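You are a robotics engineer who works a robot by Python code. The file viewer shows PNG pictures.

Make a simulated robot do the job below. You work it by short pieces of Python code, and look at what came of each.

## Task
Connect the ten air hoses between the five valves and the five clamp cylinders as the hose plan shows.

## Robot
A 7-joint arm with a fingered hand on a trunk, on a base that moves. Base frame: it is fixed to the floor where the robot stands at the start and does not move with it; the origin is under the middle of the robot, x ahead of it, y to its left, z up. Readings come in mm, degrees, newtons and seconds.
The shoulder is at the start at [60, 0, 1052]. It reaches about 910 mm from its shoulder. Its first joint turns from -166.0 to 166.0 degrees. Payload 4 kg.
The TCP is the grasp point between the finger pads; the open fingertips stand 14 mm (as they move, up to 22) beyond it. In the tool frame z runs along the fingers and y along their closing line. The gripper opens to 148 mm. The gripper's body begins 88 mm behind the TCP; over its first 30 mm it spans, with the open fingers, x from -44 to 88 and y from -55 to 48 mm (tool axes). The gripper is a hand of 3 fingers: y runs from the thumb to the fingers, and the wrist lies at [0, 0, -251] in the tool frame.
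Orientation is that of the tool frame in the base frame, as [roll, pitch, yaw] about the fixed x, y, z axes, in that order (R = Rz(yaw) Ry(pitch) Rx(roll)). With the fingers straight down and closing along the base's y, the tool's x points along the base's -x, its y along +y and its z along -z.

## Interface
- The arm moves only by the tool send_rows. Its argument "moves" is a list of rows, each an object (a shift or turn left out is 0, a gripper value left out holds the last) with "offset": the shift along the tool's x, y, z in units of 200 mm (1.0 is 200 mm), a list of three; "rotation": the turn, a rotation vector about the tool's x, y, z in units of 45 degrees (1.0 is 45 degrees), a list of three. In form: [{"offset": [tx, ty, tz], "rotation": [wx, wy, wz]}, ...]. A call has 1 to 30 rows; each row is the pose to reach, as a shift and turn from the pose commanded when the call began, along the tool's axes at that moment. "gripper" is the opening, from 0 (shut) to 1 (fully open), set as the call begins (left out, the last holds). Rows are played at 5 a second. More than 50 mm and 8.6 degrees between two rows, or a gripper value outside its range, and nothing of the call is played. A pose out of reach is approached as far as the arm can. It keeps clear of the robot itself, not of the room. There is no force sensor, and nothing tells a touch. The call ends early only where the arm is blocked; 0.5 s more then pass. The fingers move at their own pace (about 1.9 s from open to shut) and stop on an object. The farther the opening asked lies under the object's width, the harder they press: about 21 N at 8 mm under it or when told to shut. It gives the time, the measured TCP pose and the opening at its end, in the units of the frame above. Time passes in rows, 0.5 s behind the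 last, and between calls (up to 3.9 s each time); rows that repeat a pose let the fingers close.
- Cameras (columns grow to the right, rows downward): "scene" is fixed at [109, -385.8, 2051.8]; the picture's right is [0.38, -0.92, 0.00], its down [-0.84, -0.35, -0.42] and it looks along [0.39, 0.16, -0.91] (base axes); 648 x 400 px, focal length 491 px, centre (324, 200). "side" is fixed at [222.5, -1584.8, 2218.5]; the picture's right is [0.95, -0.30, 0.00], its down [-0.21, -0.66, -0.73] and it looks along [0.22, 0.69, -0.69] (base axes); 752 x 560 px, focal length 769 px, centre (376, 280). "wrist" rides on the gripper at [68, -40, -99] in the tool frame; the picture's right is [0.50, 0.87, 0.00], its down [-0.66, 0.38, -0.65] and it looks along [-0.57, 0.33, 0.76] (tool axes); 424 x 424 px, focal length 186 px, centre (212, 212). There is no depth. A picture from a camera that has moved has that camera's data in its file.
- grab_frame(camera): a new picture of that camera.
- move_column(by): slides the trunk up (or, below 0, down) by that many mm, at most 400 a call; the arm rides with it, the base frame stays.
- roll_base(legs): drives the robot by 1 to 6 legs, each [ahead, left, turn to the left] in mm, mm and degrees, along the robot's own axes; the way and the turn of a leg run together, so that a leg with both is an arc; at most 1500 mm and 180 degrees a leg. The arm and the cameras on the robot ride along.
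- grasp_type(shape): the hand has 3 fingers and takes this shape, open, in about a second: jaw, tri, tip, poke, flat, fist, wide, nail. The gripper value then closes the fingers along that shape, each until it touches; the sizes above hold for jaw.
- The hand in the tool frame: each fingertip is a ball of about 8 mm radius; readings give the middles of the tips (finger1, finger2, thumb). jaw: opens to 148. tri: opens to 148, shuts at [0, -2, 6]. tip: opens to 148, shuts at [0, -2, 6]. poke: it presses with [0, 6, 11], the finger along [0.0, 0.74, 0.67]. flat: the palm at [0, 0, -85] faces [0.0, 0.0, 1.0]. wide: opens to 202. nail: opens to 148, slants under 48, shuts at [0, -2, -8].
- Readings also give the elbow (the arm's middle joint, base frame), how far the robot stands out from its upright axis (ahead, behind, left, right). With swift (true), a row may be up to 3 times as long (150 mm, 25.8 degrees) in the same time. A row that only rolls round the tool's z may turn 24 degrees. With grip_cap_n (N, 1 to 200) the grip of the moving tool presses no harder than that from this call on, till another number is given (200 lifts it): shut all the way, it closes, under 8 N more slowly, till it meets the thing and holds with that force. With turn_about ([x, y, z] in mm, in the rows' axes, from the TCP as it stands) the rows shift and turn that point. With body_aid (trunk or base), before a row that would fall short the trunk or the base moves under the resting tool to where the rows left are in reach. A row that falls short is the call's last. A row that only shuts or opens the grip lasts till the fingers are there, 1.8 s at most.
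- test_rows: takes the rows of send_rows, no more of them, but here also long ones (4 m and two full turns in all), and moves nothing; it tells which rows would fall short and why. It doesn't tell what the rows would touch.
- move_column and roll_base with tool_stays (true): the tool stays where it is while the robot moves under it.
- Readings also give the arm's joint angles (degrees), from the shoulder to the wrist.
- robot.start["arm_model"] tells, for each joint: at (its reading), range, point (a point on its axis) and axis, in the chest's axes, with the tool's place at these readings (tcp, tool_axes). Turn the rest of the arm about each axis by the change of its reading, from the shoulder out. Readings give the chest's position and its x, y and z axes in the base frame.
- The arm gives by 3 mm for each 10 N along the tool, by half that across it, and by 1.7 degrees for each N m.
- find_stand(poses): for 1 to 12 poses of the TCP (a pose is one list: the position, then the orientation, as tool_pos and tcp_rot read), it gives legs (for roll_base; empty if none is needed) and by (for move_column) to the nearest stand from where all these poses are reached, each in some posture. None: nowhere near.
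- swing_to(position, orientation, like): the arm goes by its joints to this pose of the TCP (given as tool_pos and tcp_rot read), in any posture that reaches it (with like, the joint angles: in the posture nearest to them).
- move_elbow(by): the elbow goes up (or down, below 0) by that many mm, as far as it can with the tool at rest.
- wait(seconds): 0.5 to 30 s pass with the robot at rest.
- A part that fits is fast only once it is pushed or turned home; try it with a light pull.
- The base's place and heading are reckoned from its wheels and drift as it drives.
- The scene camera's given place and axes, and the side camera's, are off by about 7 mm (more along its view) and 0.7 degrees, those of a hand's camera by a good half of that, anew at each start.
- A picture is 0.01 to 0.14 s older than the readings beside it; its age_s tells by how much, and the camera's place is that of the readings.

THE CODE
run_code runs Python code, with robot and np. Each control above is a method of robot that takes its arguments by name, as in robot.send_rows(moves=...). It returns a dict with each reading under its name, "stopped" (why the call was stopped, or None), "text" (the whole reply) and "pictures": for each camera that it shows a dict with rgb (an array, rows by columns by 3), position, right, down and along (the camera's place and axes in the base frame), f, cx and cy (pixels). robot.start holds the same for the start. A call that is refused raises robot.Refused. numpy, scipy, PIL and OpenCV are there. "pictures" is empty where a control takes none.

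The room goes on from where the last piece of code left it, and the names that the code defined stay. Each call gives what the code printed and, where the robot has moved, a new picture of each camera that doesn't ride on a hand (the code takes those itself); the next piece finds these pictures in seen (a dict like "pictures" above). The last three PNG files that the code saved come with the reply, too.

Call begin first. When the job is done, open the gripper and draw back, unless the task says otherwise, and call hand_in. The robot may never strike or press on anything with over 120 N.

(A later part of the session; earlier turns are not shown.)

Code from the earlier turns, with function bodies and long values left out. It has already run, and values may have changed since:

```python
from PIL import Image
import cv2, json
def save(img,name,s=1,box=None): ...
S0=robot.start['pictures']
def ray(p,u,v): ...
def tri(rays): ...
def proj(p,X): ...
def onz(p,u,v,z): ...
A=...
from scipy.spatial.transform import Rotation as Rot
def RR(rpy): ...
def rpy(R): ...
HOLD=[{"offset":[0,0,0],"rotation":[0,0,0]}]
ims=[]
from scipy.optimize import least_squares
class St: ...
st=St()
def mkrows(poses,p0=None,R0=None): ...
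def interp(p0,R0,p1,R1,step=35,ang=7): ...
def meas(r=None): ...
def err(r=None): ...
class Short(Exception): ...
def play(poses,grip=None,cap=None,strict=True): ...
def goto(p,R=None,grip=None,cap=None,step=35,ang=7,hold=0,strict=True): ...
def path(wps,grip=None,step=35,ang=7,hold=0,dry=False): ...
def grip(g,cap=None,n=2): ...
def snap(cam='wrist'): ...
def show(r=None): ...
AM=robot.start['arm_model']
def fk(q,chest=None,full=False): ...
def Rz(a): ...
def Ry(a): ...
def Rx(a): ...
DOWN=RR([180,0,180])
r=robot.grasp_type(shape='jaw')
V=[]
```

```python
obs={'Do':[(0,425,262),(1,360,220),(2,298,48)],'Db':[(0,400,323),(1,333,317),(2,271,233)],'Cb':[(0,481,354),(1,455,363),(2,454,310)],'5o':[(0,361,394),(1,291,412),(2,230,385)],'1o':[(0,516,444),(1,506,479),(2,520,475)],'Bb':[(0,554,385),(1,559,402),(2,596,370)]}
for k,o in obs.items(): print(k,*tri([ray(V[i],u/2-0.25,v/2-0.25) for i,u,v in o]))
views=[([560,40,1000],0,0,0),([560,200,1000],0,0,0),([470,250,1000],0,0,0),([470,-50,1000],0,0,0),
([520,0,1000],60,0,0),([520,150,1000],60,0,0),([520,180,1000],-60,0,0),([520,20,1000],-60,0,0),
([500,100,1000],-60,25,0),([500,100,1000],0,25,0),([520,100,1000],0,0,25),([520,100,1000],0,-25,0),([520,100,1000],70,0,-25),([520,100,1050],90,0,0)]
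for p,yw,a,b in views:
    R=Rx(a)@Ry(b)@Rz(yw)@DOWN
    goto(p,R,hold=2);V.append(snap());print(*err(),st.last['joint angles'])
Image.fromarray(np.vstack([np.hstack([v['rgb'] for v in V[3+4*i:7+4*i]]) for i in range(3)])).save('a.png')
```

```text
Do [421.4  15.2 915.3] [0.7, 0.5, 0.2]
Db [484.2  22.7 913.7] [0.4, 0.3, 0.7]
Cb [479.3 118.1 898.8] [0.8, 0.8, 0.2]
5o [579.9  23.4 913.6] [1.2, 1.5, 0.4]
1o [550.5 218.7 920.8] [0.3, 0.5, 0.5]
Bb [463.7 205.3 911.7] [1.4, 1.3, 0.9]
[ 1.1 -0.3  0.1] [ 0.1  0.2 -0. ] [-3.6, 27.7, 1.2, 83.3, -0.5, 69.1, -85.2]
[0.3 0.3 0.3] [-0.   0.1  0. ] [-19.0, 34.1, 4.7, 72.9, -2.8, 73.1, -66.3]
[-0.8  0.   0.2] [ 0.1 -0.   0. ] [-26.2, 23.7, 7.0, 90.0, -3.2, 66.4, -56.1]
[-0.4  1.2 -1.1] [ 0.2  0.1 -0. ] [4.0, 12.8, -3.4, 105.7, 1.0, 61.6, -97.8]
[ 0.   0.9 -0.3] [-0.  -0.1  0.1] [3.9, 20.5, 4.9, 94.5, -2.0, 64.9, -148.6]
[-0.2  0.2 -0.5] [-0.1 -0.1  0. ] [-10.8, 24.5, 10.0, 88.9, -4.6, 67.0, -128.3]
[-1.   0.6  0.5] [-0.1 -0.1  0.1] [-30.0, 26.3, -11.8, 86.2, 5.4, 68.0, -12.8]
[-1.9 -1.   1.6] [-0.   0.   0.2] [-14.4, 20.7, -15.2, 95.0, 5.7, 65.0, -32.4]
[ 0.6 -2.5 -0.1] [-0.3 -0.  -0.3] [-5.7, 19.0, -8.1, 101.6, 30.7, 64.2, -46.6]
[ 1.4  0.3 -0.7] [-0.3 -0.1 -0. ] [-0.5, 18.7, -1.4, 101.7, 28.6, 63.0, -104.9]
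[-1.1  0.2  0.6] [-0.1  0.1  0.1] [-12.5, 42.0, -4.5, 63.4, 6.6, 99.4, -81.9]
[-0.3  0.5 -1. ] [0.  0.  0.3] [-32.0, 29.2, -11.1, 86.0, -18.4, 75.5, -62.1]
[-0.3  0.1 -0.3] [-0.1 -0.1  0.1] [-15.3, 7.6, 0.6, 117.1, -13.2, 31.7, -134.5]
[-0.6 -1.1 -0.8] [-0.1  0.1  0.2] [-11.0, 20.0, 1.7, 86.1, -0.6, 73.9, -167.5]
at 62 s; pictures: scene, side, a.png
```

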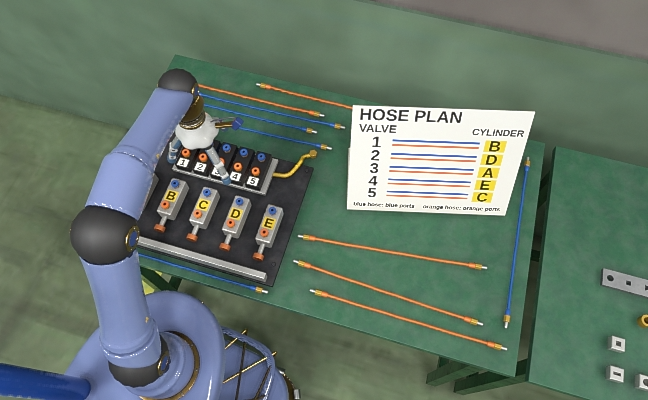

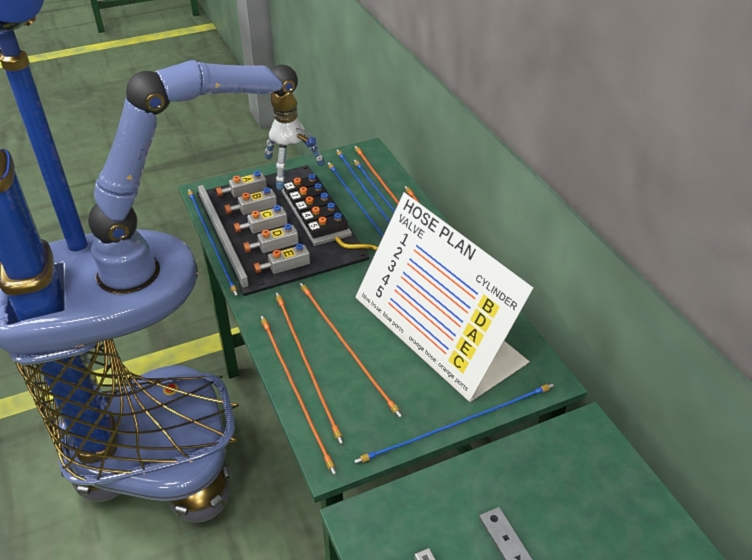

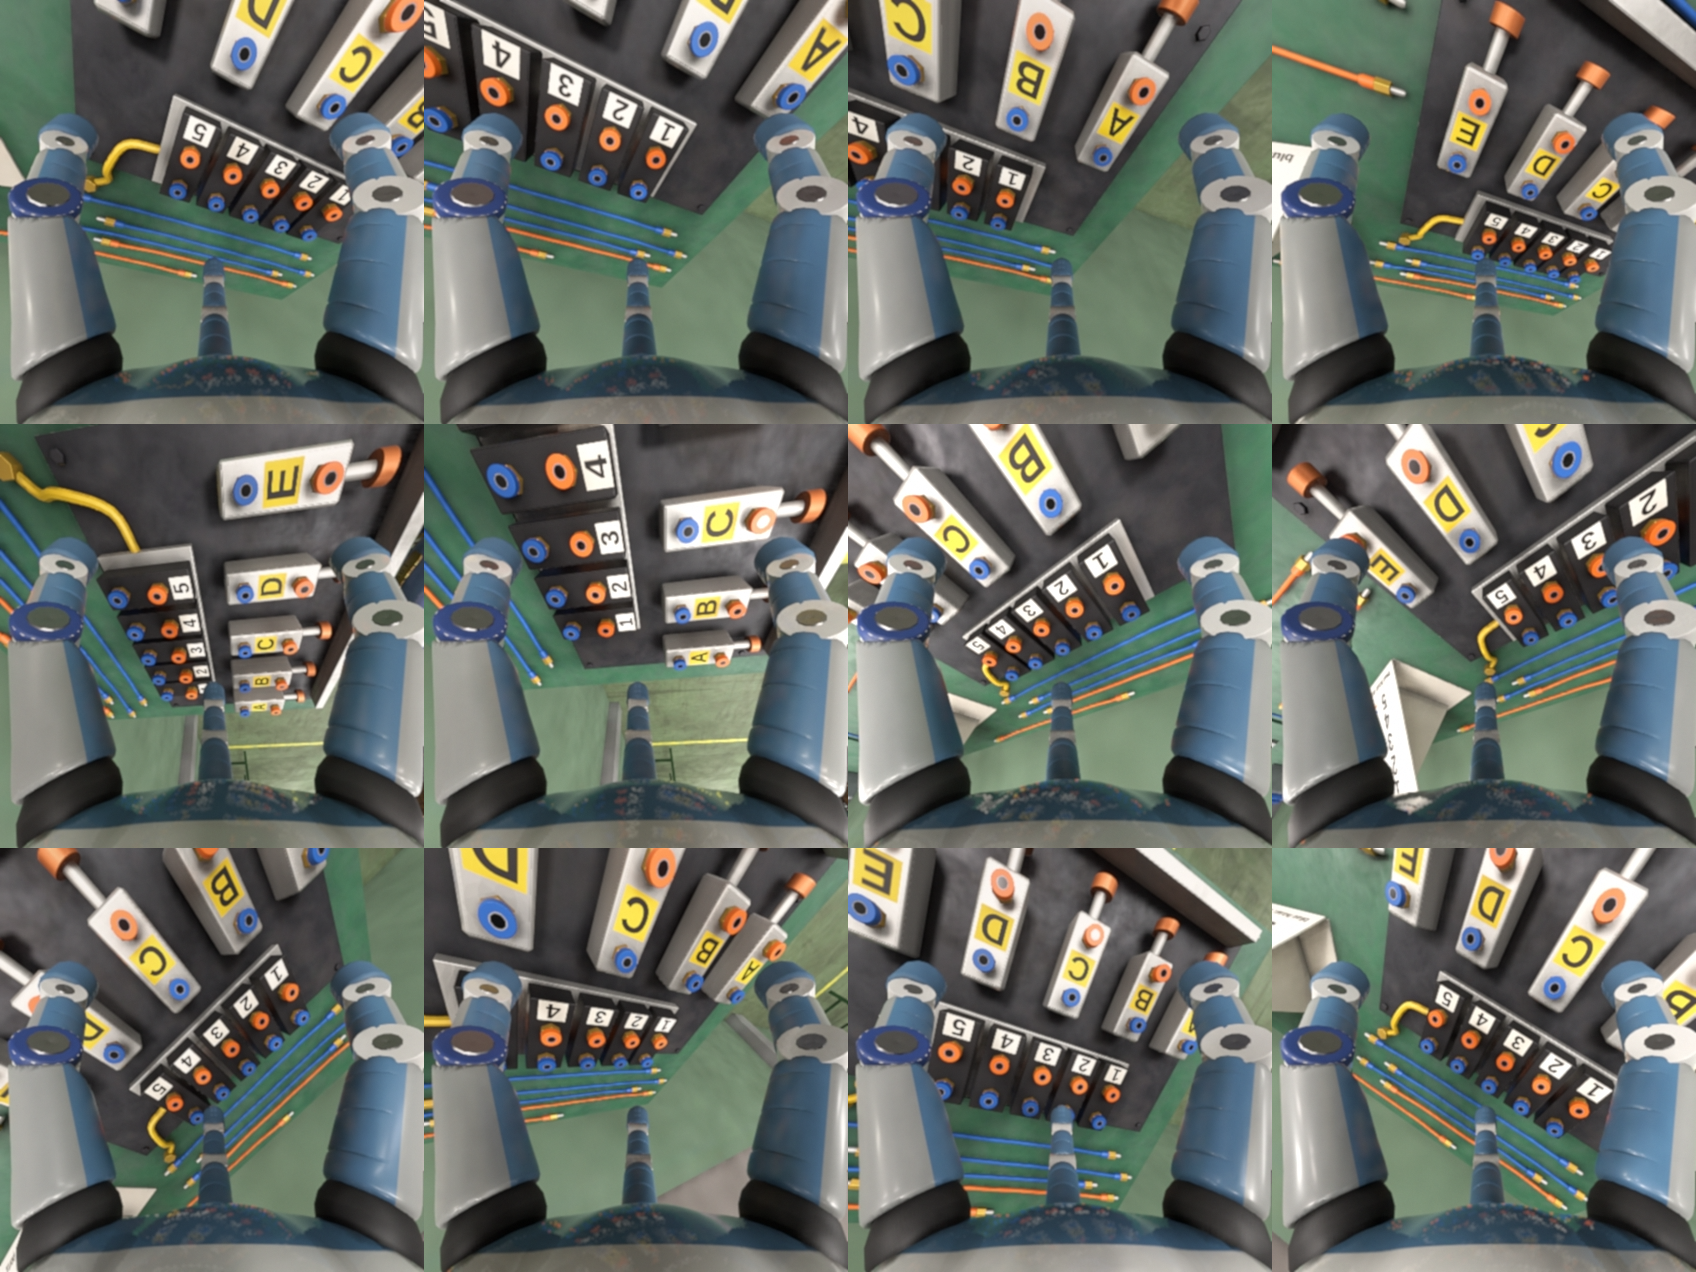

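```python
from scipy import ndimage as ndi
# nominal mount
Cs=[];Ps=[]
for v in V:
    C=np.array([v['right'],v['down'],v['along']]).T
    Cs.append(v['tR'].T@C);Ps.append(v['tR'].T@(v['position']-v['tp']))
print(np.array(Ps).mean(0),np.array(Ps).std(0))
C0=Rot.from_matrix(np.array(Cs)).mean().as_matrix();P0=np.array(Ps).mean(0)
print(np.round(C0,3).tolist())
cal=dict(C=C0.copy(),P=P0.copy(),f=186.,cx=211.5,cy=211.5,k=0.)
def cam(v,use='c',p=None,R=None):
    if p is None:
        p,R=(v['cp'],v['cR']) if use=='c' else (v['tp'],v['tR'])
    C=R@cal['C']
    return dict(position=p+R@cal['P'],right=C[:,0],down=C[:,1],along=C[:,2],f=cal['f'],cx=cal['cx'],cy=cal['cy'],rgb=v['rgb'])
th=np.radians(6.8);ex=np.array([np.cos(th),np.sin(th),0]);ey=np.array([-np.sin(th),np.cos(th),0])
PORT={}
for i,n in enumerate('12345'):
    PORT[n+'o']=np.array([579.9,23.4,914])+ey*49*(4-i);PORT[n+'b']=PORT[n+'o']+ex*44
for i,n in enumerate('ABCDE'):
    PORT[n+'b']=np.array([484.2,22.7,914])+ey*88*(3-i);PORT[n+'o']=PORT[n+'b']-ex*62
def colmask(rgb,c):
    a=rgb.astype(float);R,G,B=a[...,0],a[...,1],a[...,2]
    if c=='o': return (R-B)/(R+G+B+30)*3-np.clip((G/(R+1)-0.68)*6,0,3)
    return (B-R)/(R+G+B+30)*3-np.clip((G/(B+1)-0.70)*6,0,3)
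def findport(cm,X,c,rad=12,thr=0.5):
    d=X-cm['position'];z=d@cm['along']
    if z<30: return None
    u,v=proj(cm,X)
    if not(6<u<cm['rgb'].shape[1]-6 and 6<v<cm['rgb'].shape[0]-6): return None
    # rectified patch
    s=0.4;g=np.arange(-60,61)*s
    XX=X+np.stack([*np.meshgrid(g,g),np.zeros((121,121))],-1)
    uv=proj(cm,XX).astype(np.float32)
    pt=cv2.remap(cm['rgb'],uv[...,0],uv[...,1],cv2.INTER_CUBIC,borderMode=cv2.BORDER_REPLICATE)
    ch=pt[...,0 if c=='o' else 2].astype(np.float32)
    ch=ch-0.7*pt[...,2 if c=='o' else 0]
    gg=np.arange(-20,21)*s;rr=np.hypot(*np.meshgrid(gg,gg))
    T=1/(1+np.exp(-(rr-4.0)/0.8));M=(rr<7.5).astype(np.float32)
    sc=cv2.matchTemplate(ch.astype(np.float32),T.astype(np.float32),cv2.TM_CCOEFF_NORMED,mask=M)
    sc=np.nan_to_num(sc,nan=0,posinf=0,neginf=0)
    ring=((rr>5)&(rr<7.5)).astype(np.float32);ring/=ring.sum()
    col=cv2.matchTemplate((colmask(pt,c)>0.45).astype(np.float32),ring,cv2.TM_CCORR)
    g2=np.arange(-40,41)*s;r2=np.hypot(*np.meshgrid(g2,g2))
    s2=sc*(col>0.8)*(r2<rad)
    j,i=np.unravel_index(np.argmax(s2),s2.shape)
    if s2[j,i]<0.8 or min(i,j)<1 or max(i,j)>79: return None
    di=0.5*(sc[j,i-1]-sc[j,i+1])/(sc[j,i-1]-2*sc[j,i]+sc[j,i+1]);dj=0.5*(sc[j-1,i]-sc[j+1,i])/(sc[j-1,i]-2*sc[j,i]+sc[j+1,i])
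    Y=X+np.array([(i+di-40)*s,(j+dj-40)*s,0])
    return proj(cm,Y),s2[j,i],Y
def detect(V,rad):
    O=[]
    for i,v in enumerate(V):
        cm=cam(v)
        for k,X in PORT.items():
            f=findport(cm,X,k[1],rad)
            if f is not None: O.append((i,k,f[0]))
    return O
names=list(PORT)
def bundle(V,O,sp=0.5,sr=0.15,use='c',free_int=True):
    n=len(V);I=np.array([o[0] for o in O]);K=np.array([names.index(o[1]) for o in O]);U=np.array([o[2] for o in O])
    Pp=np.array([v['cp'] if use=='c' else v['tp'] for v in V]);Rr=np.array([v['cR'] if use=='c' else v['tR'] for v in V])
    def un(x): return x[:3],x[3:6],x[6:10],x[10:70].reshape(20,3),x[70:].reshape(n,6)
    def f(x):
        dP,dC,it,X,D=un(x)
        C=Rot.from_rotvec(np.radians(dC)).as_matrix()@C0
        R=Rot.from_rotvec(np.radians(D[:,3:])).as_matrix()@Rr;p=Pp+D[:,:3]
        pos=p+R@(P0+dP);CC=R@C
        d=np.einsum('nij,ni->nj',CC[I],X[K]-pos[I]);xy=d[:,:2]/d[:,2:]
        xy=xy*(1+it[3]*0.01*(xy**2).sum(1,keepdims=True))
        uv=xy*(186+it[0])+211.5+it[1:3]
        return np.concatenate([((uv-U)/0.25).ravel(),(D[:,:3]/sp).ravel(),(D[:,3:]/sr).ravel(),dP/5,dC/1,it/(np.array([2,2,2,2]) if free_int else 0.001)])
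    x0=np.concatenate([np.zeros(10),np.array([PORT[k] for k in names]).ravel(),np.zeros(6*n)])
    s=least_squares(f,x0,loss='soft_l1')
    dP,dC,it,X,D=un(s.x);res=s.fun[:2*len(O)].reshape(-1,2)*0.25
    print('n',len(O),'rms',np.sqrt((res**2).mean()).round(3),'dP',dP.round(2).tolist(),'dC',dC.round(2).tolist(),'it',it.round(2).tolist(),'Dstd',D.std(0).round(2).tolist())
    return dP,dC,it,X,D,res
for rad in (14,6):
    O=detect(V,rad)
    dP,dC,it,X,D,res=bundle(V,O,free_int=False)
    cal['C']=Rot.from_rotvec(np.radians(dC)).as_matrix()@C0;cal['P']=P0+dP
    for k,x in zip(names,X): PORT[k]=x
for k in names: print(k,PORT[k],sum(o[1]==k for o in O))
_=bundle(V,O,free_int=True)
_=bundle(V,O,sp=2,sr=0.5,free_int=False);print(_[4].round(2))
_=bundle(V,O,sp=2,sr=0.5,use='t',free_int=False)
```

```text
[ 68.5 -38.4 -98.9] [1.3 1.  0.8]
[[0.5, -0.655, -0.567], [0.866, 0.379, 0.327], [0.001, -0.654, 0.756]]
n 211 rms 0.048 dP [-4.01, -1.18, 3.08] dC [-0.38, 0.06, -0.0] it [-0.0, 0.0, 0.0, -0.0] Dstd [0.71, 0.85, 0.53, 0.07, 0.08, 0.09]
n 210 rms 0.047 dP [-3.99, -1.18, 3.09] dC [-0.38, 0.06, -0.0] it [-0.0, 0.0, 0.0, -0.0] Dstd [0.71, 0.85, 0.53, 0.07, 0.08, 0.09]
1o [558.7 222.3 916.5] 12
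1b [603.2 227.4 916.5] 11
2o [564.4 172.7 916.5] 15
2b [609.  177.9 916.5] 12
3o [570.1 123.1 916.5] 14
3b [614.8 128.3 916.4] 12
4o [575.9  73.6 916.4] 16
4b [620.5  78.8 916.4] 14
5o [581.6  24.  916.4] 13
5b [626.3  29.2 916.3] 11
Ab [455.2 290.6 916.6] 6
Ao [393.7 283.7 916.7] 3
Bb [465.6 201.4 916.5] 12
Bo [404.1 194.3 916.6] 8
Cb [476.  112.2 916.6] 13
Co [414.5 105.  916.5] 8
Db [486.3  23.  916.4] 12
Do [424.9  15.9 916.5] 8
Eb [496.7 -66.2 916.3] 6
Eo [435.3 -73.4 916.6] 4
n 210 rms 0.047 dP [-4.09, -1.06, 3.23] dC [-0.38, 0.05, -0.0] it [-0.27, 0.05, 0.03, -0.08] Dstd [0.71, 0.85, 0.53, 0.07, 0.08, 0.09]
n 210 rms 0.038 dP [-3.93, -1.13, 2.32] dC [-0.37, 0.04, 0.04] it [-0.0, -0.0, 0.0, 0.0] Dstd [0.81, 0.8, 0.63, 0.09, 0.09, 0.1]
[[ 0.4  0.1  1.1  0.  -0.  -0.1]
 [-0.9 -0.1 -0.5  0.   0.1 -0. ]
 [-0.1 -2.2 -1.1  0.   0.1 -0.1]
 [ 1.5 -0.4  0.8  0.1  0.2 -0.1]
 [-0.1  0.3  0.2 -0.   0.1 -0.1]
 [ 0.3 -0.2 -0.5  0.1 -0.1 -0.1]
 [-0.8  1.3 -0.9  0.2  0.1 -0. ]
 [ 1.1  0.  -0.1 -0.  -0.1  0.1]
 [-0.3  0.5 -0.3 -0.  -0.1 -0.1]
 [-0.1  0.1  0.4 -0.1 -0.   0.1]
 [-1.1  0.4  0.7  0.  -0.1  0.1]
 [ 0.8 -1.7 -0.5 -0.2  0.1 -0.1]
 [ 0.7  0.6 -0.1 -0.1 -0.1 -0. ]
 [-1.3  0.6  0.9  0.   0.1  0.1]
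 [ 0.   0.5 -0.5  0.1 -0.1  0.2]
 [ 0.9 -0.4  0.4 -0.1 -0.2 -0. ]
 [-1.  -0.3  0.1  0.   0.1  0.2]]
n 210 rms 0.037 dP [-3.48, -1.11, 2.75] dC [-0.35, 0.04, 0.11] it [-0.0, -0.0, 0.0, 0.0] Dstd [0.54, 0.5, 0.49, 0.08, 0.05, 0.06]
at 62 s; pictures: none, as the robot has not moved
```

```python
dP,dC,it,X,D,res=bundle(V,O,sp=0.7,sr=0.09,use='t',free_int=False)
dP2,dC2,it,X2,D,res=bundle(V,O,sp=0.8,sr=0.09,use='c',free_int=False)
print((X-X2).mean(0).round(2).tolist())
dP=(dP+dP2)/2;dC=(dC+dC2)/2;X=(X+X2)/2
cal['C']=Rot.from_rotvec(np.radians(dC)).as_matrix()@C0;cal['P']=P0+dP
for k,x in zip(names,X): PORT[k]=x
print(cal,PORT['1o'],PORT['Eo'])
W=[]
goto([480,-100,1050],DOWN)
for p,yw in [([420,-200,960],0),([430,-215,900],0),([480,-200,900],-50),([480,-200,900],60),([420,-480,960],0),([450,-620,960],-40)]:
    goto([p[0],p[1],max(p[2],st.p[2])],Rz(yw)@DOWN)
    goto(p,Rz(yw)@DOWN,hold=2);W.append(snap());print(*err(),st.last['joint angles'])
Image.fromarray(np.vstack([np.hstack([v['rgb'] for v in W[3*i:3+3*i]]) for i in range(2)])).save('a.png')
save(W[1]['rgb'],'b.png',3)
```

```text
n 210 rms 0.045 dP [-3.7, -1.03, 3.33] dC [-0.34, 0.07, 0.11] it [-0.0, 0.0, 0.0, 0.0] Dstd [0.53, 0.55, 0.46, 0.04, 0.02, 0.04]
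n 210 rms 0.053 dP [-3.95, -1.19, 2.78] dC [-0.37, 0.04, -0.02] it [-0.0, 0.0, 0.0, -0.0] Dstd [0.79, 0.87, 0.61, 0.04, 0.04, 0.08]
[-0.48, 0.01, -1.0]
{'C': array([[ 0.5, -0.7, -0.6],
       [ 0.9,  0.4,  0.3],
       [-0. , -0.7,  0.8]]), 'P': array([ 64.6, -39.5, -95.8]), 'f': 186.0, 'cx': 211.5, 'cy': 211.5, 'k': 0.0} [558.5 222.3 916.2] [434.9 -73.4 916.4]
[ 1.2  0.5 -2.3] [-0.  -0.   0.1] [11.6, 16.6, -20.3, 109.5, 6.9, 55.0, -125.2]
[-1.   0.3  1.4] [-0.  -0.   0.1] [13.3, 24.6, -20.5, 110.1, 11.4, 47.3, -130.0]
[ 0.5 -1.2  0. ] [0.1 0.2 0. ] [2.3, 32.2, -30.6, 100.8, 19.9, 52.7, -81.4]
[ 0.3 -1.7 -0.1] [-0.1 -0.3  0.1] [29.6, 28.6, 5.2, 101.3, -3.2, 49.9, -173.1]
[-1.7  0.2  0.5] [ 0.2 -0.1 -0.1] [52.0, 48.6, -2.8, 54.4, 2.3, 77.2, -144.3]
STOP/SHORT None [-18.4  92.9   0.3] [-0.1  0.  26.4]
t: 80.5
tool_pos: [431.6, -527.1, 960.3]
tcp_rot: [-179.9, 0.0, 166.4]
finger_gap: 147.1
shape: jaw
fingertips: [[70.9, 40.8, 5.7], [-71.2, 40.8, 5.8], [0.4, -82.0, 5.7]]
joint angles: [54.4, 70.4, -5.2, 11.7, 5.0, 98.0, -131.8]
elbow: [248.6, -269.9, 1132.5]
out of reach, approached as far as the arm can: row 3 (row 3: the arm is stretched; short by 23.0 mm and 6.0 degrees)
joints allow a turn about the tool's z of: [300.0, -40.0]
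trunk travel left (down, up): [-487.0, 103.0]
robot x, y, heading: [-0.8, -1.7, 0.0]
stands out: [521.0, 285.0, 307.0, 618.0]
chest position: [0.4, -0.2, 1050.3]
chest axes: [[1.0, 0.0, -0.0001], [0.0, 1.0, 0.0002], [0.0001, -0.0002, 1.0]]
Traceback (most recent call last):
  File "code7", line 12, in <module>
    goto([p[0],p[1],max(p[2],st.p[2])],Rz(yw)@DOWN)
    ~~~~^^^^^^^^^^^^^^^^^^^^^^^^^^^^^^^^^^^^^^^^^^^
  File "code4", line 39, in goto
    return play(ps+[ps[-1]]*hold,grip,cap,strict)
  File "code4", line 33, in play
    if strict: raise Short()
               ^^^^^^^^^^^^^
Short
at 80 s; pictures: scene, side
```

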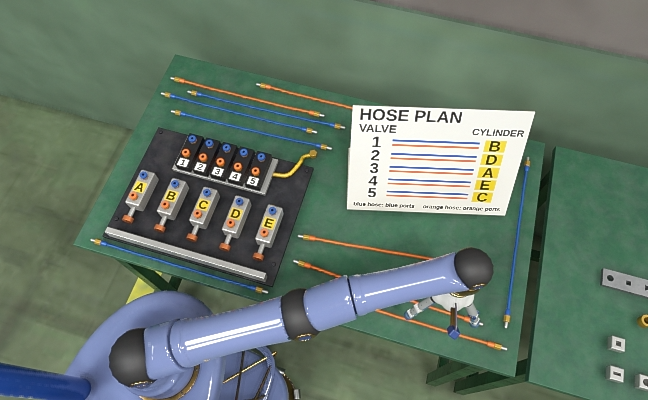

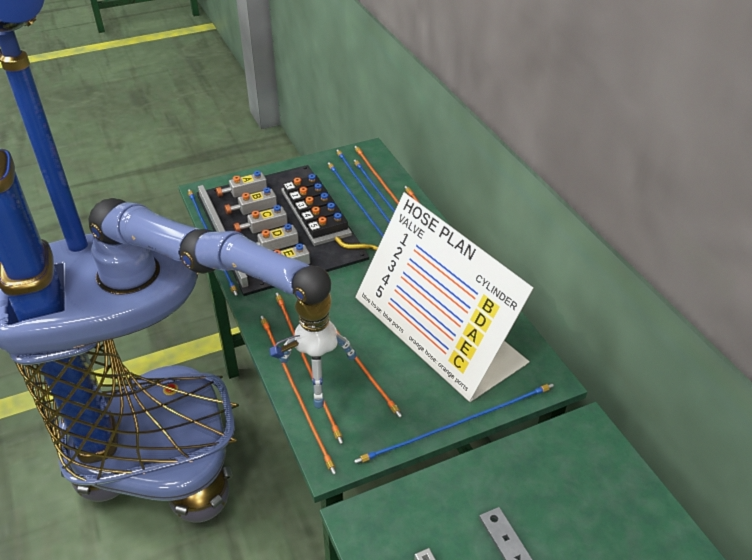

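```python
W.append(snap())
goto([400,-300,1050],DOWN,hold=1);show()
Image.fromarray(np.vstack([np.hstack([v['rgb'] for v in W[3*i:3+3*i]]) for i in range(2)])).save('a.png')
save(W[1]['rgb'],'b.png',3)
def ortho(cm,c,z,half=40,s=0.1,ang=0):
    g=np.arange(-half/s,half/s+1)*s;gx,gy=np.meshgrid(g,g)
    # picture right = -y, up = +x (turned by ang)
    e1=Rz(ang)@np.array([0,-1.,0]);e2=Rz(ang)@np.array([-1.,0,0])
    XX=np.array([c[0],c[1],z])+gx[...,None]*e1+gy[...,None]*e2
    uv=proj(cm,XX).astype(np.float32)
    return cv2.remap(cm['rgb'],uv[...,0],uv[...,1],cv2.INTER_CUBIC)
Image.fromarray(np.hstack([ortho(cam(W[i]),[475,-170],862,50,0.2) for i in (0,1,2,3)])).save('c.png')
```

```text
t 82.9 pos [399.9, -301.5, 1052.0] rot [179.9, 0.1, 179.7] gap 147.1 tips [[70.9, 40.8, 5.7], [-71.2, 40.8, 5.8], [0.4, -82.0, 5.7]] q [42.6, 17.1, 1.1, 89.9, -0.2, 73.0, -131.1] err [-0.1 -1.5  2. ] [ 0.1 -0.1 -0.3]
at 83 s; pictures: scene, side, a.png, b.png
```

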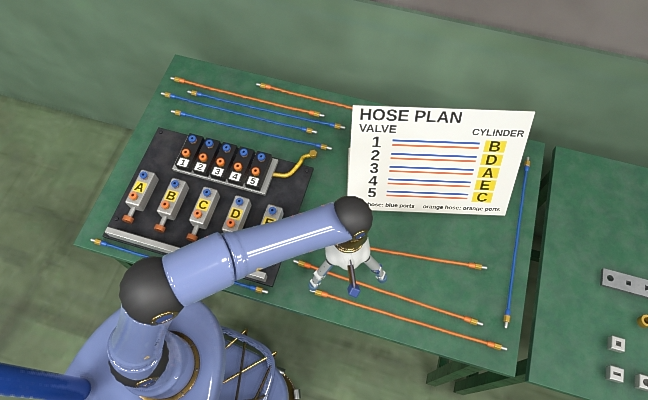

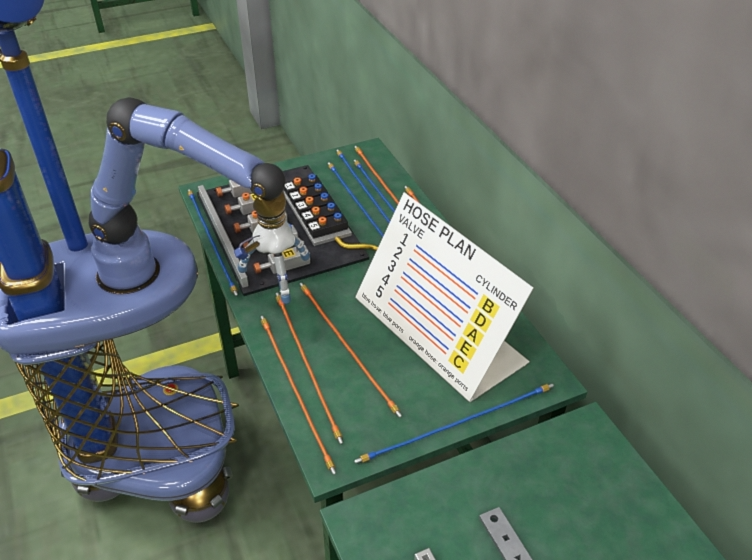

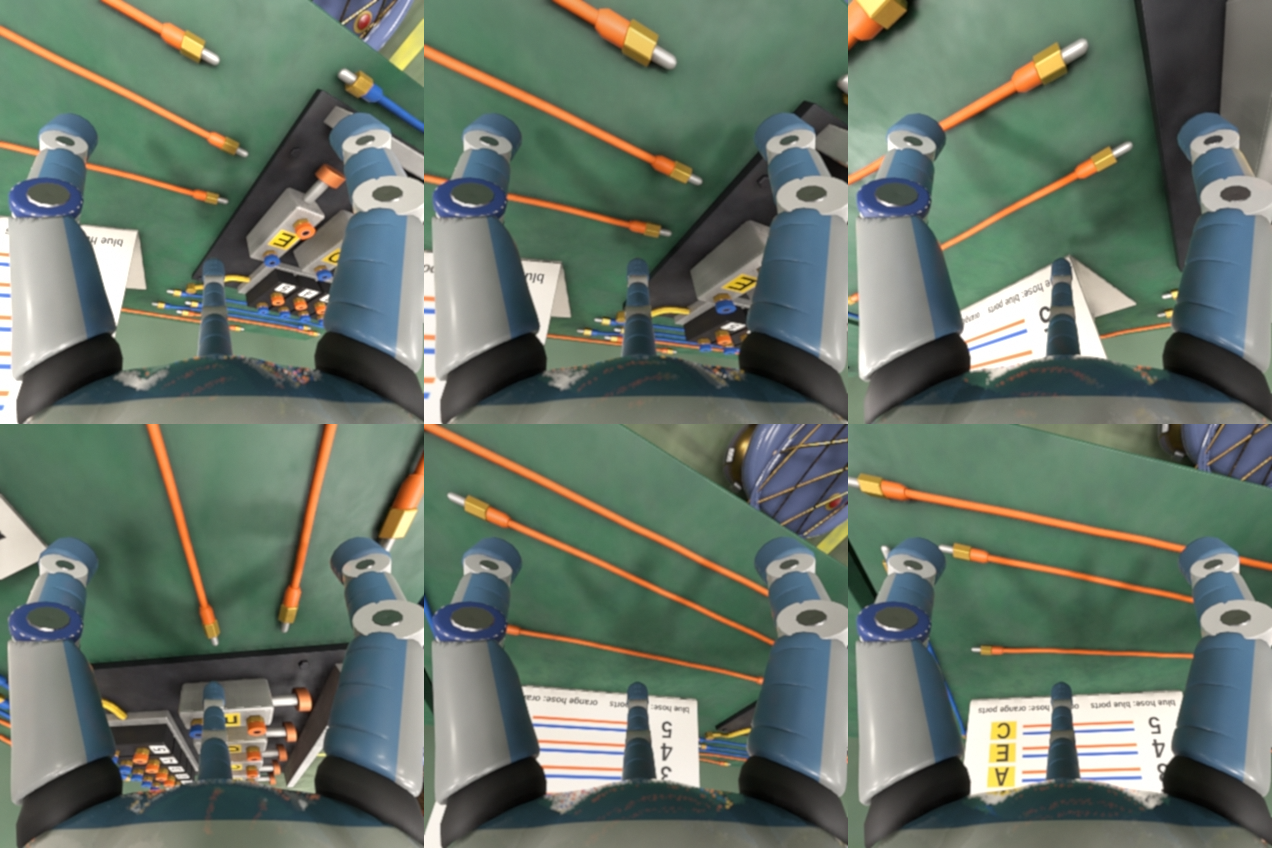

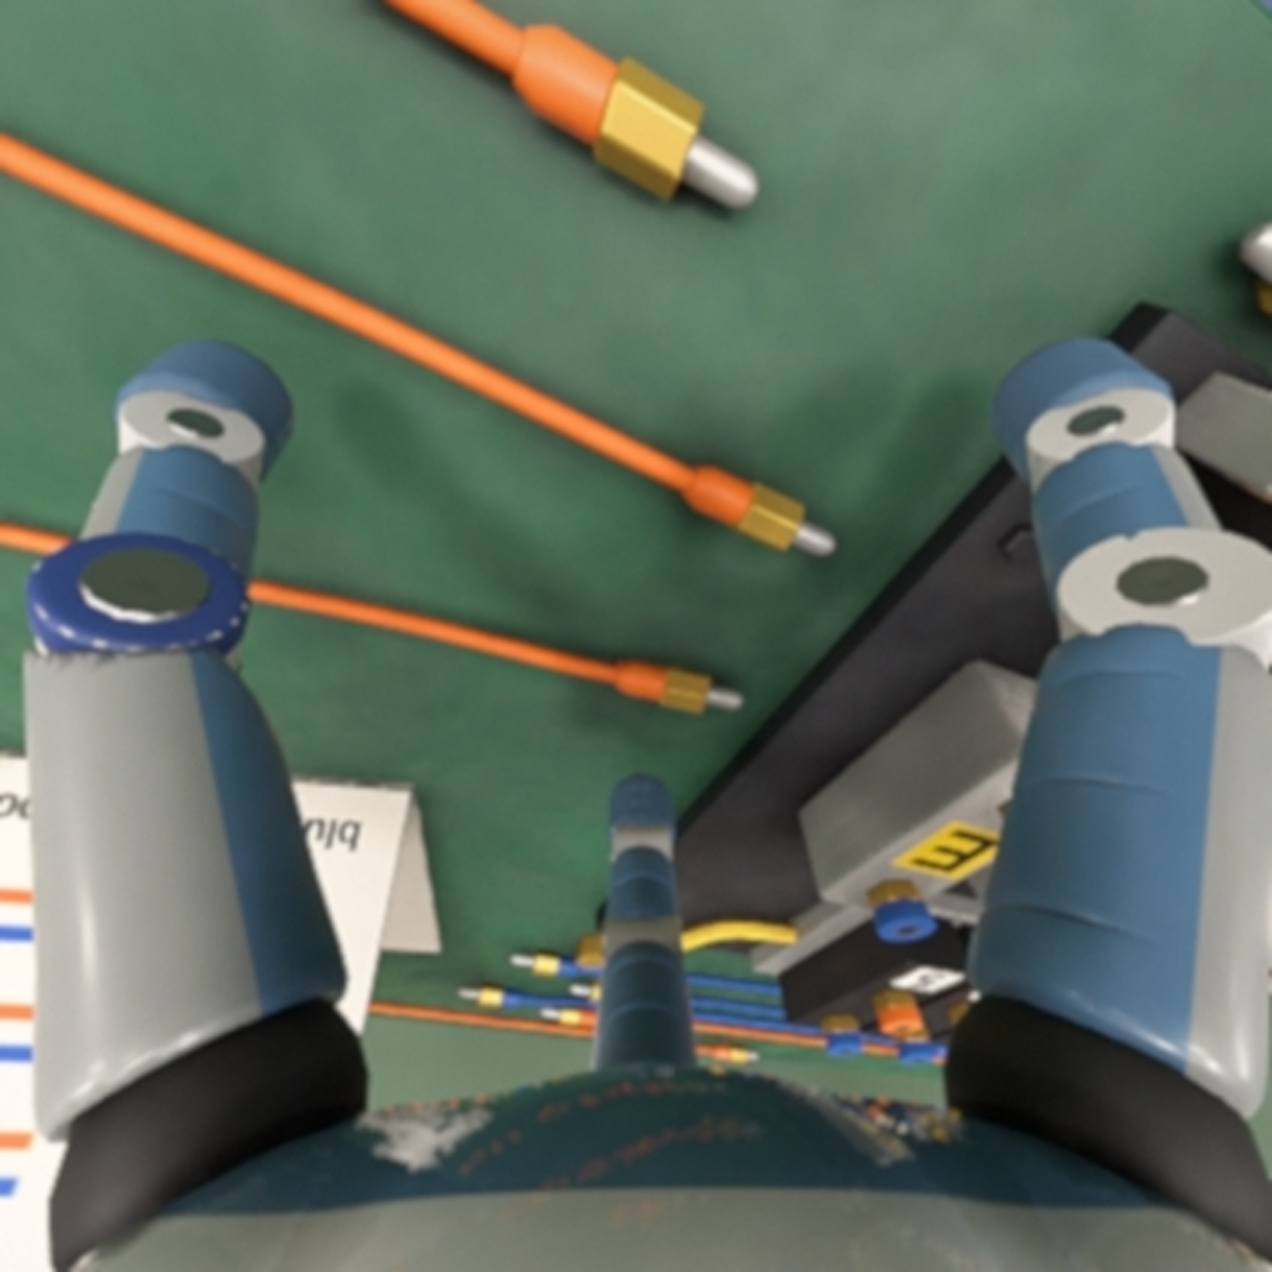

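```python
def grid(img,s,half,step=10):
    img=img.copy();n=img.shape[0]
    for k in np.arange(-half,half+1,step):
        i=int(round((k+half)/s))
        cv2.line(img,(i,0),(i,8),(255,255,255),1);cv2.line(img,(0,i),(8,i),(255,255,255),1)
        for k2 in np.arange(-half,half+1,step):
            cv2.circle(img,(i,int(round((k2+half)/s))),1,(0,0,0),-1)
    return img
print(*tri([ray(cam(W[0]),246,154),ray(cam(W[1]),277,181),ray(cam(W[2]),1086-848,44),ray(cam(W[3]),285,631-424)]))
print(*tri([ray(cam(W[0]),227,201),ray(cam(W[1]),246,233),ray(cam(W[2]),1130-848,146),ray(cam(W[3]),216,644-424)]))
Image.fromarray(np.vstack([np.hstack([grid(ortho(cam(W[i]),c,858,40,0.2),0.2,40) for i in (0,1,2,3)]) for c in([480,-170],[410,-185],[355,-250])])).save('d.png')
```

```text
[ 411.  -161.5  857.8] [0.5, 0.7, 0.8, 0.6]
[ 477.3 -144.6  858.1] [0.5, 1.0, 0.7, 0.6]
at 83 s; pictures: d.png
```

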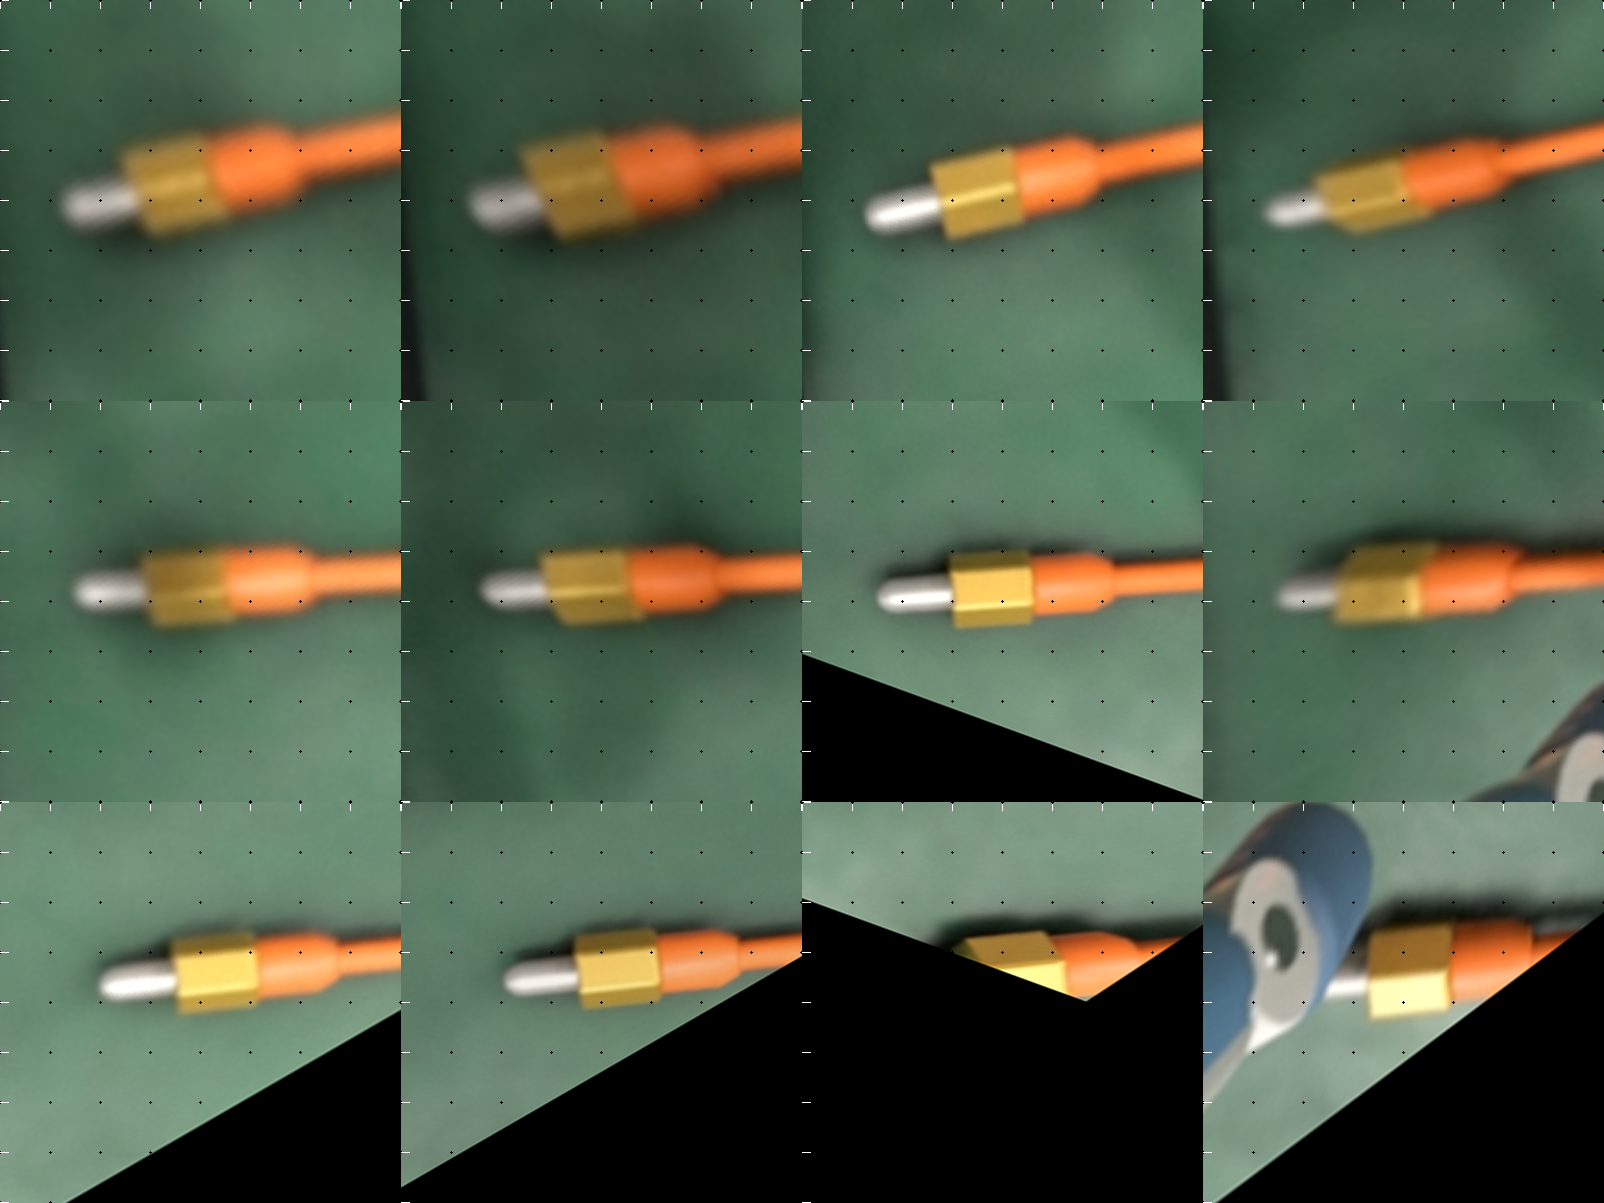

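```python
F=[]
for g in (0.3,0.15,0.0):
    grip(g,n=3);F.append(snap());show()
def camT(v): return cam(v,p=np.zeros(3),R=np.eye(3))
def planeview(cm,o,e1,e2,r1,r2,s=0.2):
    g1=np.arange(r1[0],r1[1],s);g2=np.arange(r2[0],r2[1],s);a,b=np.meshgrid(g1,g2)
    XX=np.asarray(o,float)+a[...,None]*np.asarray(e1,float)+b[...,None]*np.asarray(e2,float)
    uv=proj(cm,XX).astype(np.float32)
    im=cv2.remap(cm['rgb'],uv[...,0],uv[...,1],cv2.INTER_CUBIC)
    for x in range(int(np.ceil(r1[0]/10))*10,int(r1[1]),10):
        for y in range(int(np.ceil(r2[0]/10))*10,int(r2[1]),10):
            cv2.circle(im,(int((x-r1[0])/s),int((y-r2[0])/s)),3 if x==0 or y==0 else 1,(255,0,0),-1)
    return im
Image.fromarray(np.hstack([planeview(camT(v),[0,0,0],[0,-1,0],[0,0,1],(-20,80),(-110,30)) for v in F])).save('a.png')
save(np.hstack([v['rgb'] for v in F]),'b.png',1.4)
```

```text
t 85.7 pos [399.8, -301.7, 1051.9] rot [179.8, 0.0, 179.7] gap 45.4 tips [[25.8, 14.2, 5.6], [-25.8, 15.1, 6.2], [0.7, -30.9, 6.0]] q [42.6, 17.2, 1.1, 89.8, -0.1, 73.1, -131.2] err [-0.2 -1.7  1.9] [ 0.2 -0.  -0.3]
t 87.2 pos [399.8, -301.7, 1051.9] rot [179.8, 0.0, 179.7] gap 21.1 tips [[16.3, 9.3, 6.0], [-16.1, 8.8, 4.4], [0.0, -19.0, 5.4]] q [42.6, 17.2, 1.1, 89.8, -0.1, 73.1, -131.2] err [-0.2 -1.7  1.9] [ 0.2 -0.  -0.3]
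t 88.8 pos [399.8, -301.7, 1051.9] rot [179.8, 0.0, 179.7] gap 0.0 tips [[5.0, 4.2, 6.8], [-6.5, 3.6, 5.6], [-0.5, -4.4, 5.9]] q [42.6, 17.2, 1.1, 89.8, -0.1, 73.1, -131.2] err [-0.2 -1.7  1.9] [ 0.2 -0.  -0.3]
at 89 s; pictures: scene, side, a.png, b.png
```

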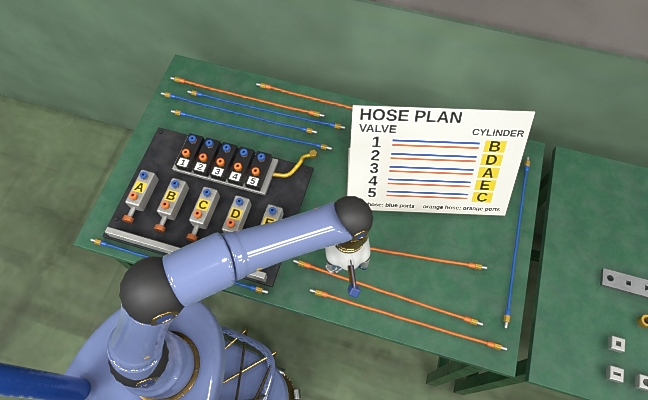

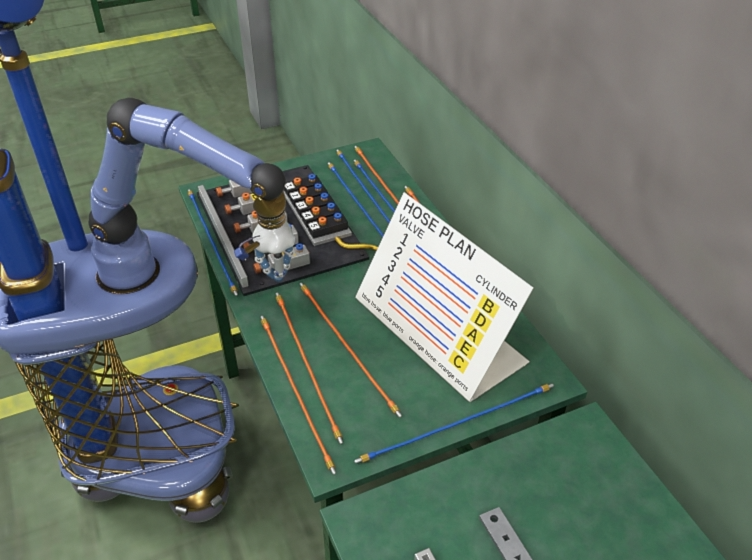

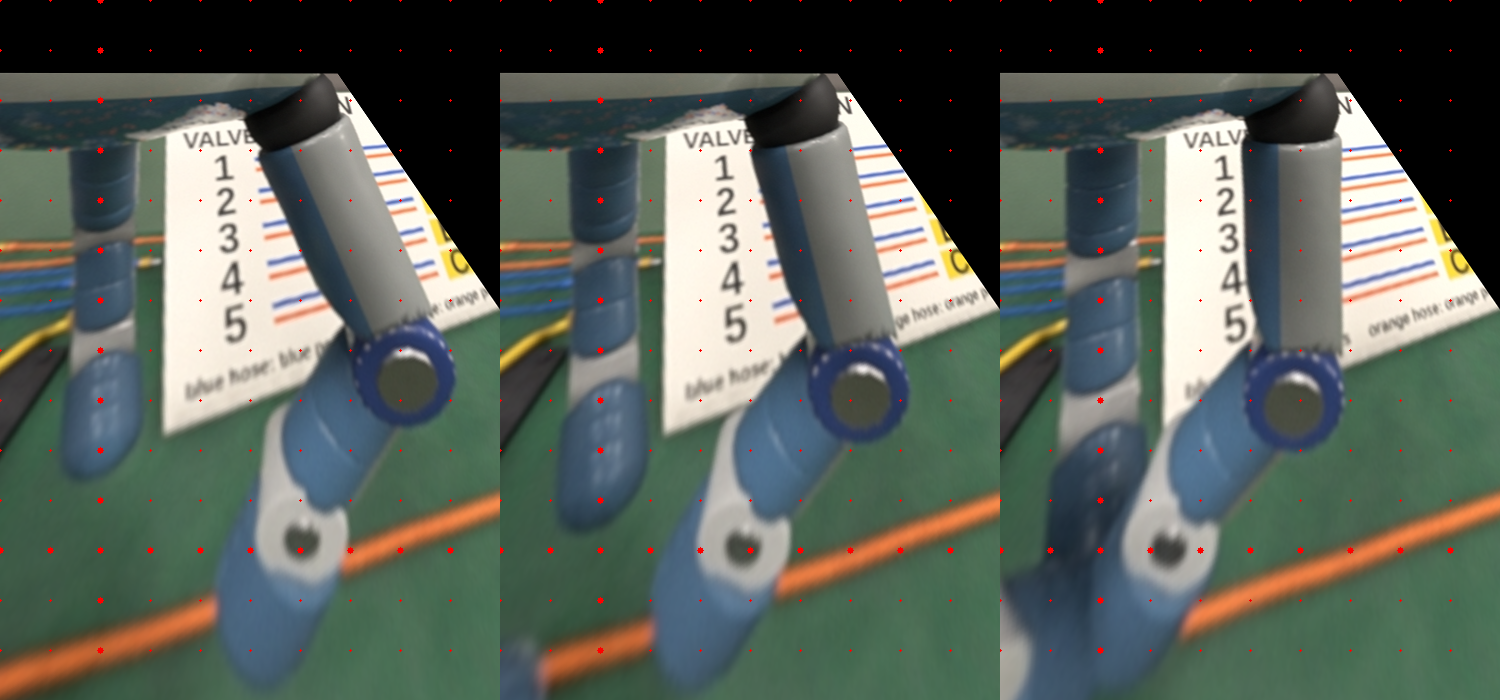

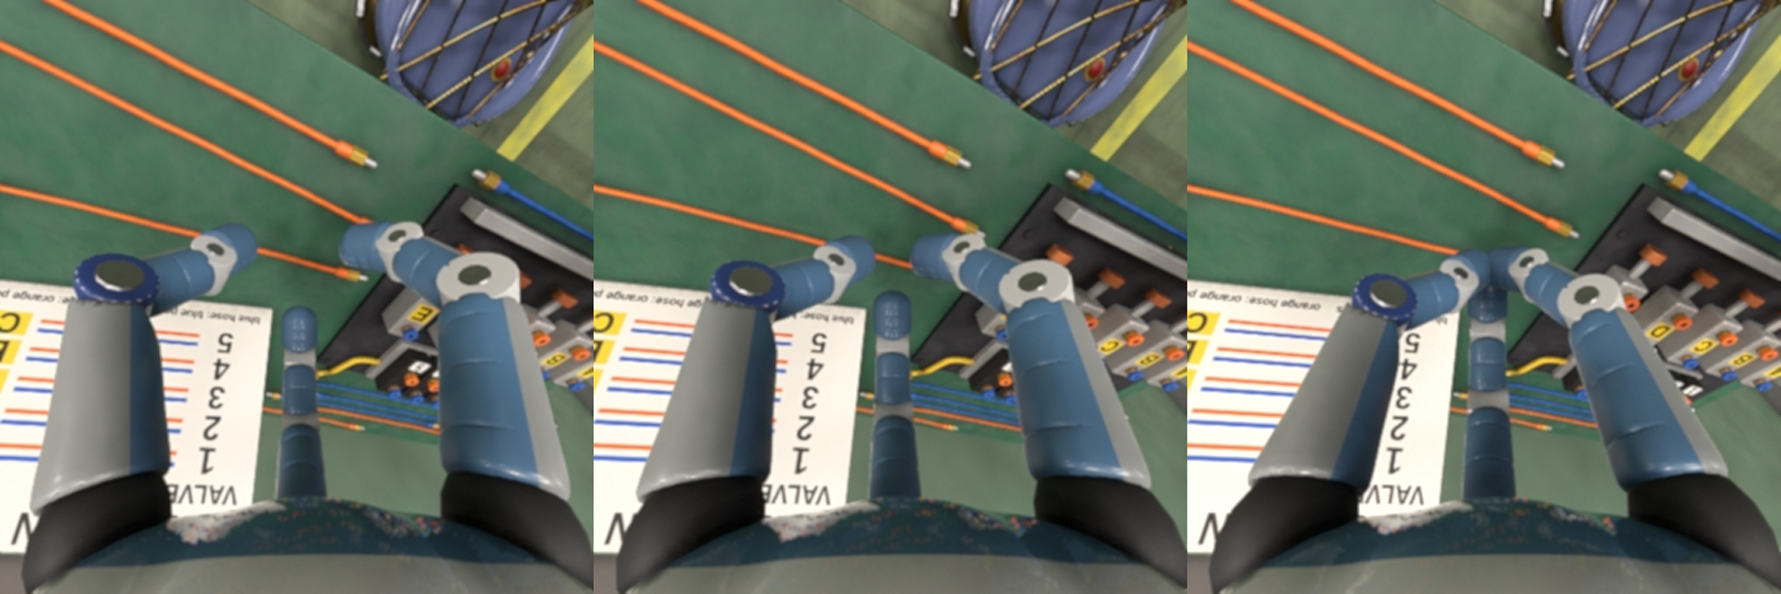

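```python
print(onz(cam(W[4]),449-424,495-424,858),onz(cam(W[5]),940-848,548-424,858),onz(cam(W[5]),972-848,650-424,858),onz(cam(W[0]),218,62,858),onz(cam(W[0]),339,72,858))
sc_pts={k:(60+a[0]/4-0.375,40+a[1]/4-0.375) for k,(a,b) in A.items()}
sd_pts={k:(170+b[0]/4-0.375,120+b[1]/4-0.375) for k,(a,b) in A.items()}
known={k:PORT[k] for k in A if k in PORT}
known['o3']=np.array([477.3,-144.6,858]);known['o4']=np.array([411,-161.5,858]);known['o5']=onz(cam(W[0]),218,62,858)
def s2(u,v): return (290+u/4-0.375,80+v/4-0.375)
def d2(u,v): return (240+u/3-0.33,180+v/3-0.33)
for k,a,b in [('o3e',(788,751),(482,709)),('o4e',(771,976),(303,789)),('o5e',(867,1076),(283,880)),('b5',(864,991),(345,845)),('b5e',(953,309),(940,615)),('signBL',(228,517),(346,351)),('signBR',(861,543),(690,664)),('signTL',(251,100),(490,38)),('signTR',(981,126),(880,324)),('tblNR',(901,1186),(225,950)),('tblFR',(1019,254),(1041,635))]:
    sc_pts[k]=s2(*a);sd_pts[k]=d2(*b)
known['o4e']=(onz(cam(W[4]),449-424,495-424,858)+onz(cam(W[5]),940-848,548-424,858))/2;known['o3e']=onz(cam(W[5]),972-848,650-424,858)
free=[k for k in sc_pts if k not in known]
def adj(p,x):
    Q=Rot.from_rotvec(np.radians(x[3:6])).as_matrix();q=dict(p)
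    q['position']=np.array(p['position'])+x[:3]
    for k in('right','down','along'): q[k]=Q@np.array(p[k])
    q['cx']=p['cx']-0.5;q['cy']=p['cy']-0.5
    return q
def ff(x):
    a=adj(S0['scene'],x[:6]);b=adj(S0['side'],x[6:12]);Xs=dict(known);Xs.update({k:x[12+3*i:15+3*i] for i,k in enumerate(free)})
    r=[]
    for k in Xs:
        r+=list((proj(a,Xs[k])-sc_pts[k])/0.4)+list((proj(b,Xs[k])-sd_pts[k])/0.4)
        if k in free and k[0] in 'ob': r.append((Xs[k][2]-858)/0.5)
    return np.concatenate([r,x[:3]/10,x[3:6]/1,x[6:9]/10,x[9:12]/1])
x0=np.concatenate([np.zeros(12)]+[tri([ray(S0['scene'],*sc_pts[k]),ray(S0['side'],*sd_pts[k])])[0] for k in free])
s=least_squares(ff,x0,loss='soft_l1');print(s.x[:12].round(2).tolist(),np.sqrt((s.fun**2).mean()))
FIX={'scene':s.x[:6],'side':s.x[6:12]}
def fcam(name,pic=None):
    q=adj(S0[name],FIX[name])
    if pic is not None: q['rgb']=pic['rgb']
    return q
for i,k in enumerate(free): print(k,s.x[12+3*i:15+3*i])
SC=fcam('scene');SD=fcam('side')
for k,a in [('o1e',(1057,301)),('b1e',(1026,368)),('b2e',(1139,350)),('b3e',(1087,433)),('b4',(123,799)),('tblNL',(53,820))]:
    print(k,onz(SC,60+a[0]/4-0.375,40+a[1]/4-0.375,858))
Image.fromarray(grid(ortho(SC,[600,-130],858,600,1.0),1.0,600,100)).save('a.png')
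```

```text
[ 445.5 -648.8  858. ] [ 446.5 -648.4  858. ] [ 589.  -619.8  858. ] [ 358.8 -230.2  858. ] [ 312.8 -137.   858. ]
[-16.24, 0.37, 10.93, 0.1, 0.15, 0.69, 6.28, 4.1, 6.2, 0.36, -0.14, -0.09] 0.49689662223445735
tblFL [884.2 469.4 846.3]
plateFL [623.3 367.8 859. ]
o1 [792.5 425.2 858.1]
b1 [732.  423.7 858. ]
b2 [768.6 352.8 858. ]
b3 [686.8 361.8 858. ]
o2 [874.5 174.6 858. ]
o5e [ 412.6 -716.   858. ]
b5 [ 460.6 -702.   858. ]
b5e [ 947.1 -641.3  857.9]
signBL [ 599.1 -232.3  857.1]
signBR [ 749.  -626.8  855.9]
signTL [ 740.3 -178.2 1116.2]
signTR [ 890.7 -572.7 1115.5]
tblNR [ 362.  -751.9  850.6]
tblFR [1015.8 -675.8  849.2]
o1e [851.5 -58.  858. ]
b1e [789.6 -60.2 858. ]
b2e [ 835.8 -129.4  858. ]
b3e [ 756.9 -121.7  858. ]
b4 [255.8 349.4 858. ]
tblNL [225.8 382.9 858. ]
at 89 s; pictures: a.png
```

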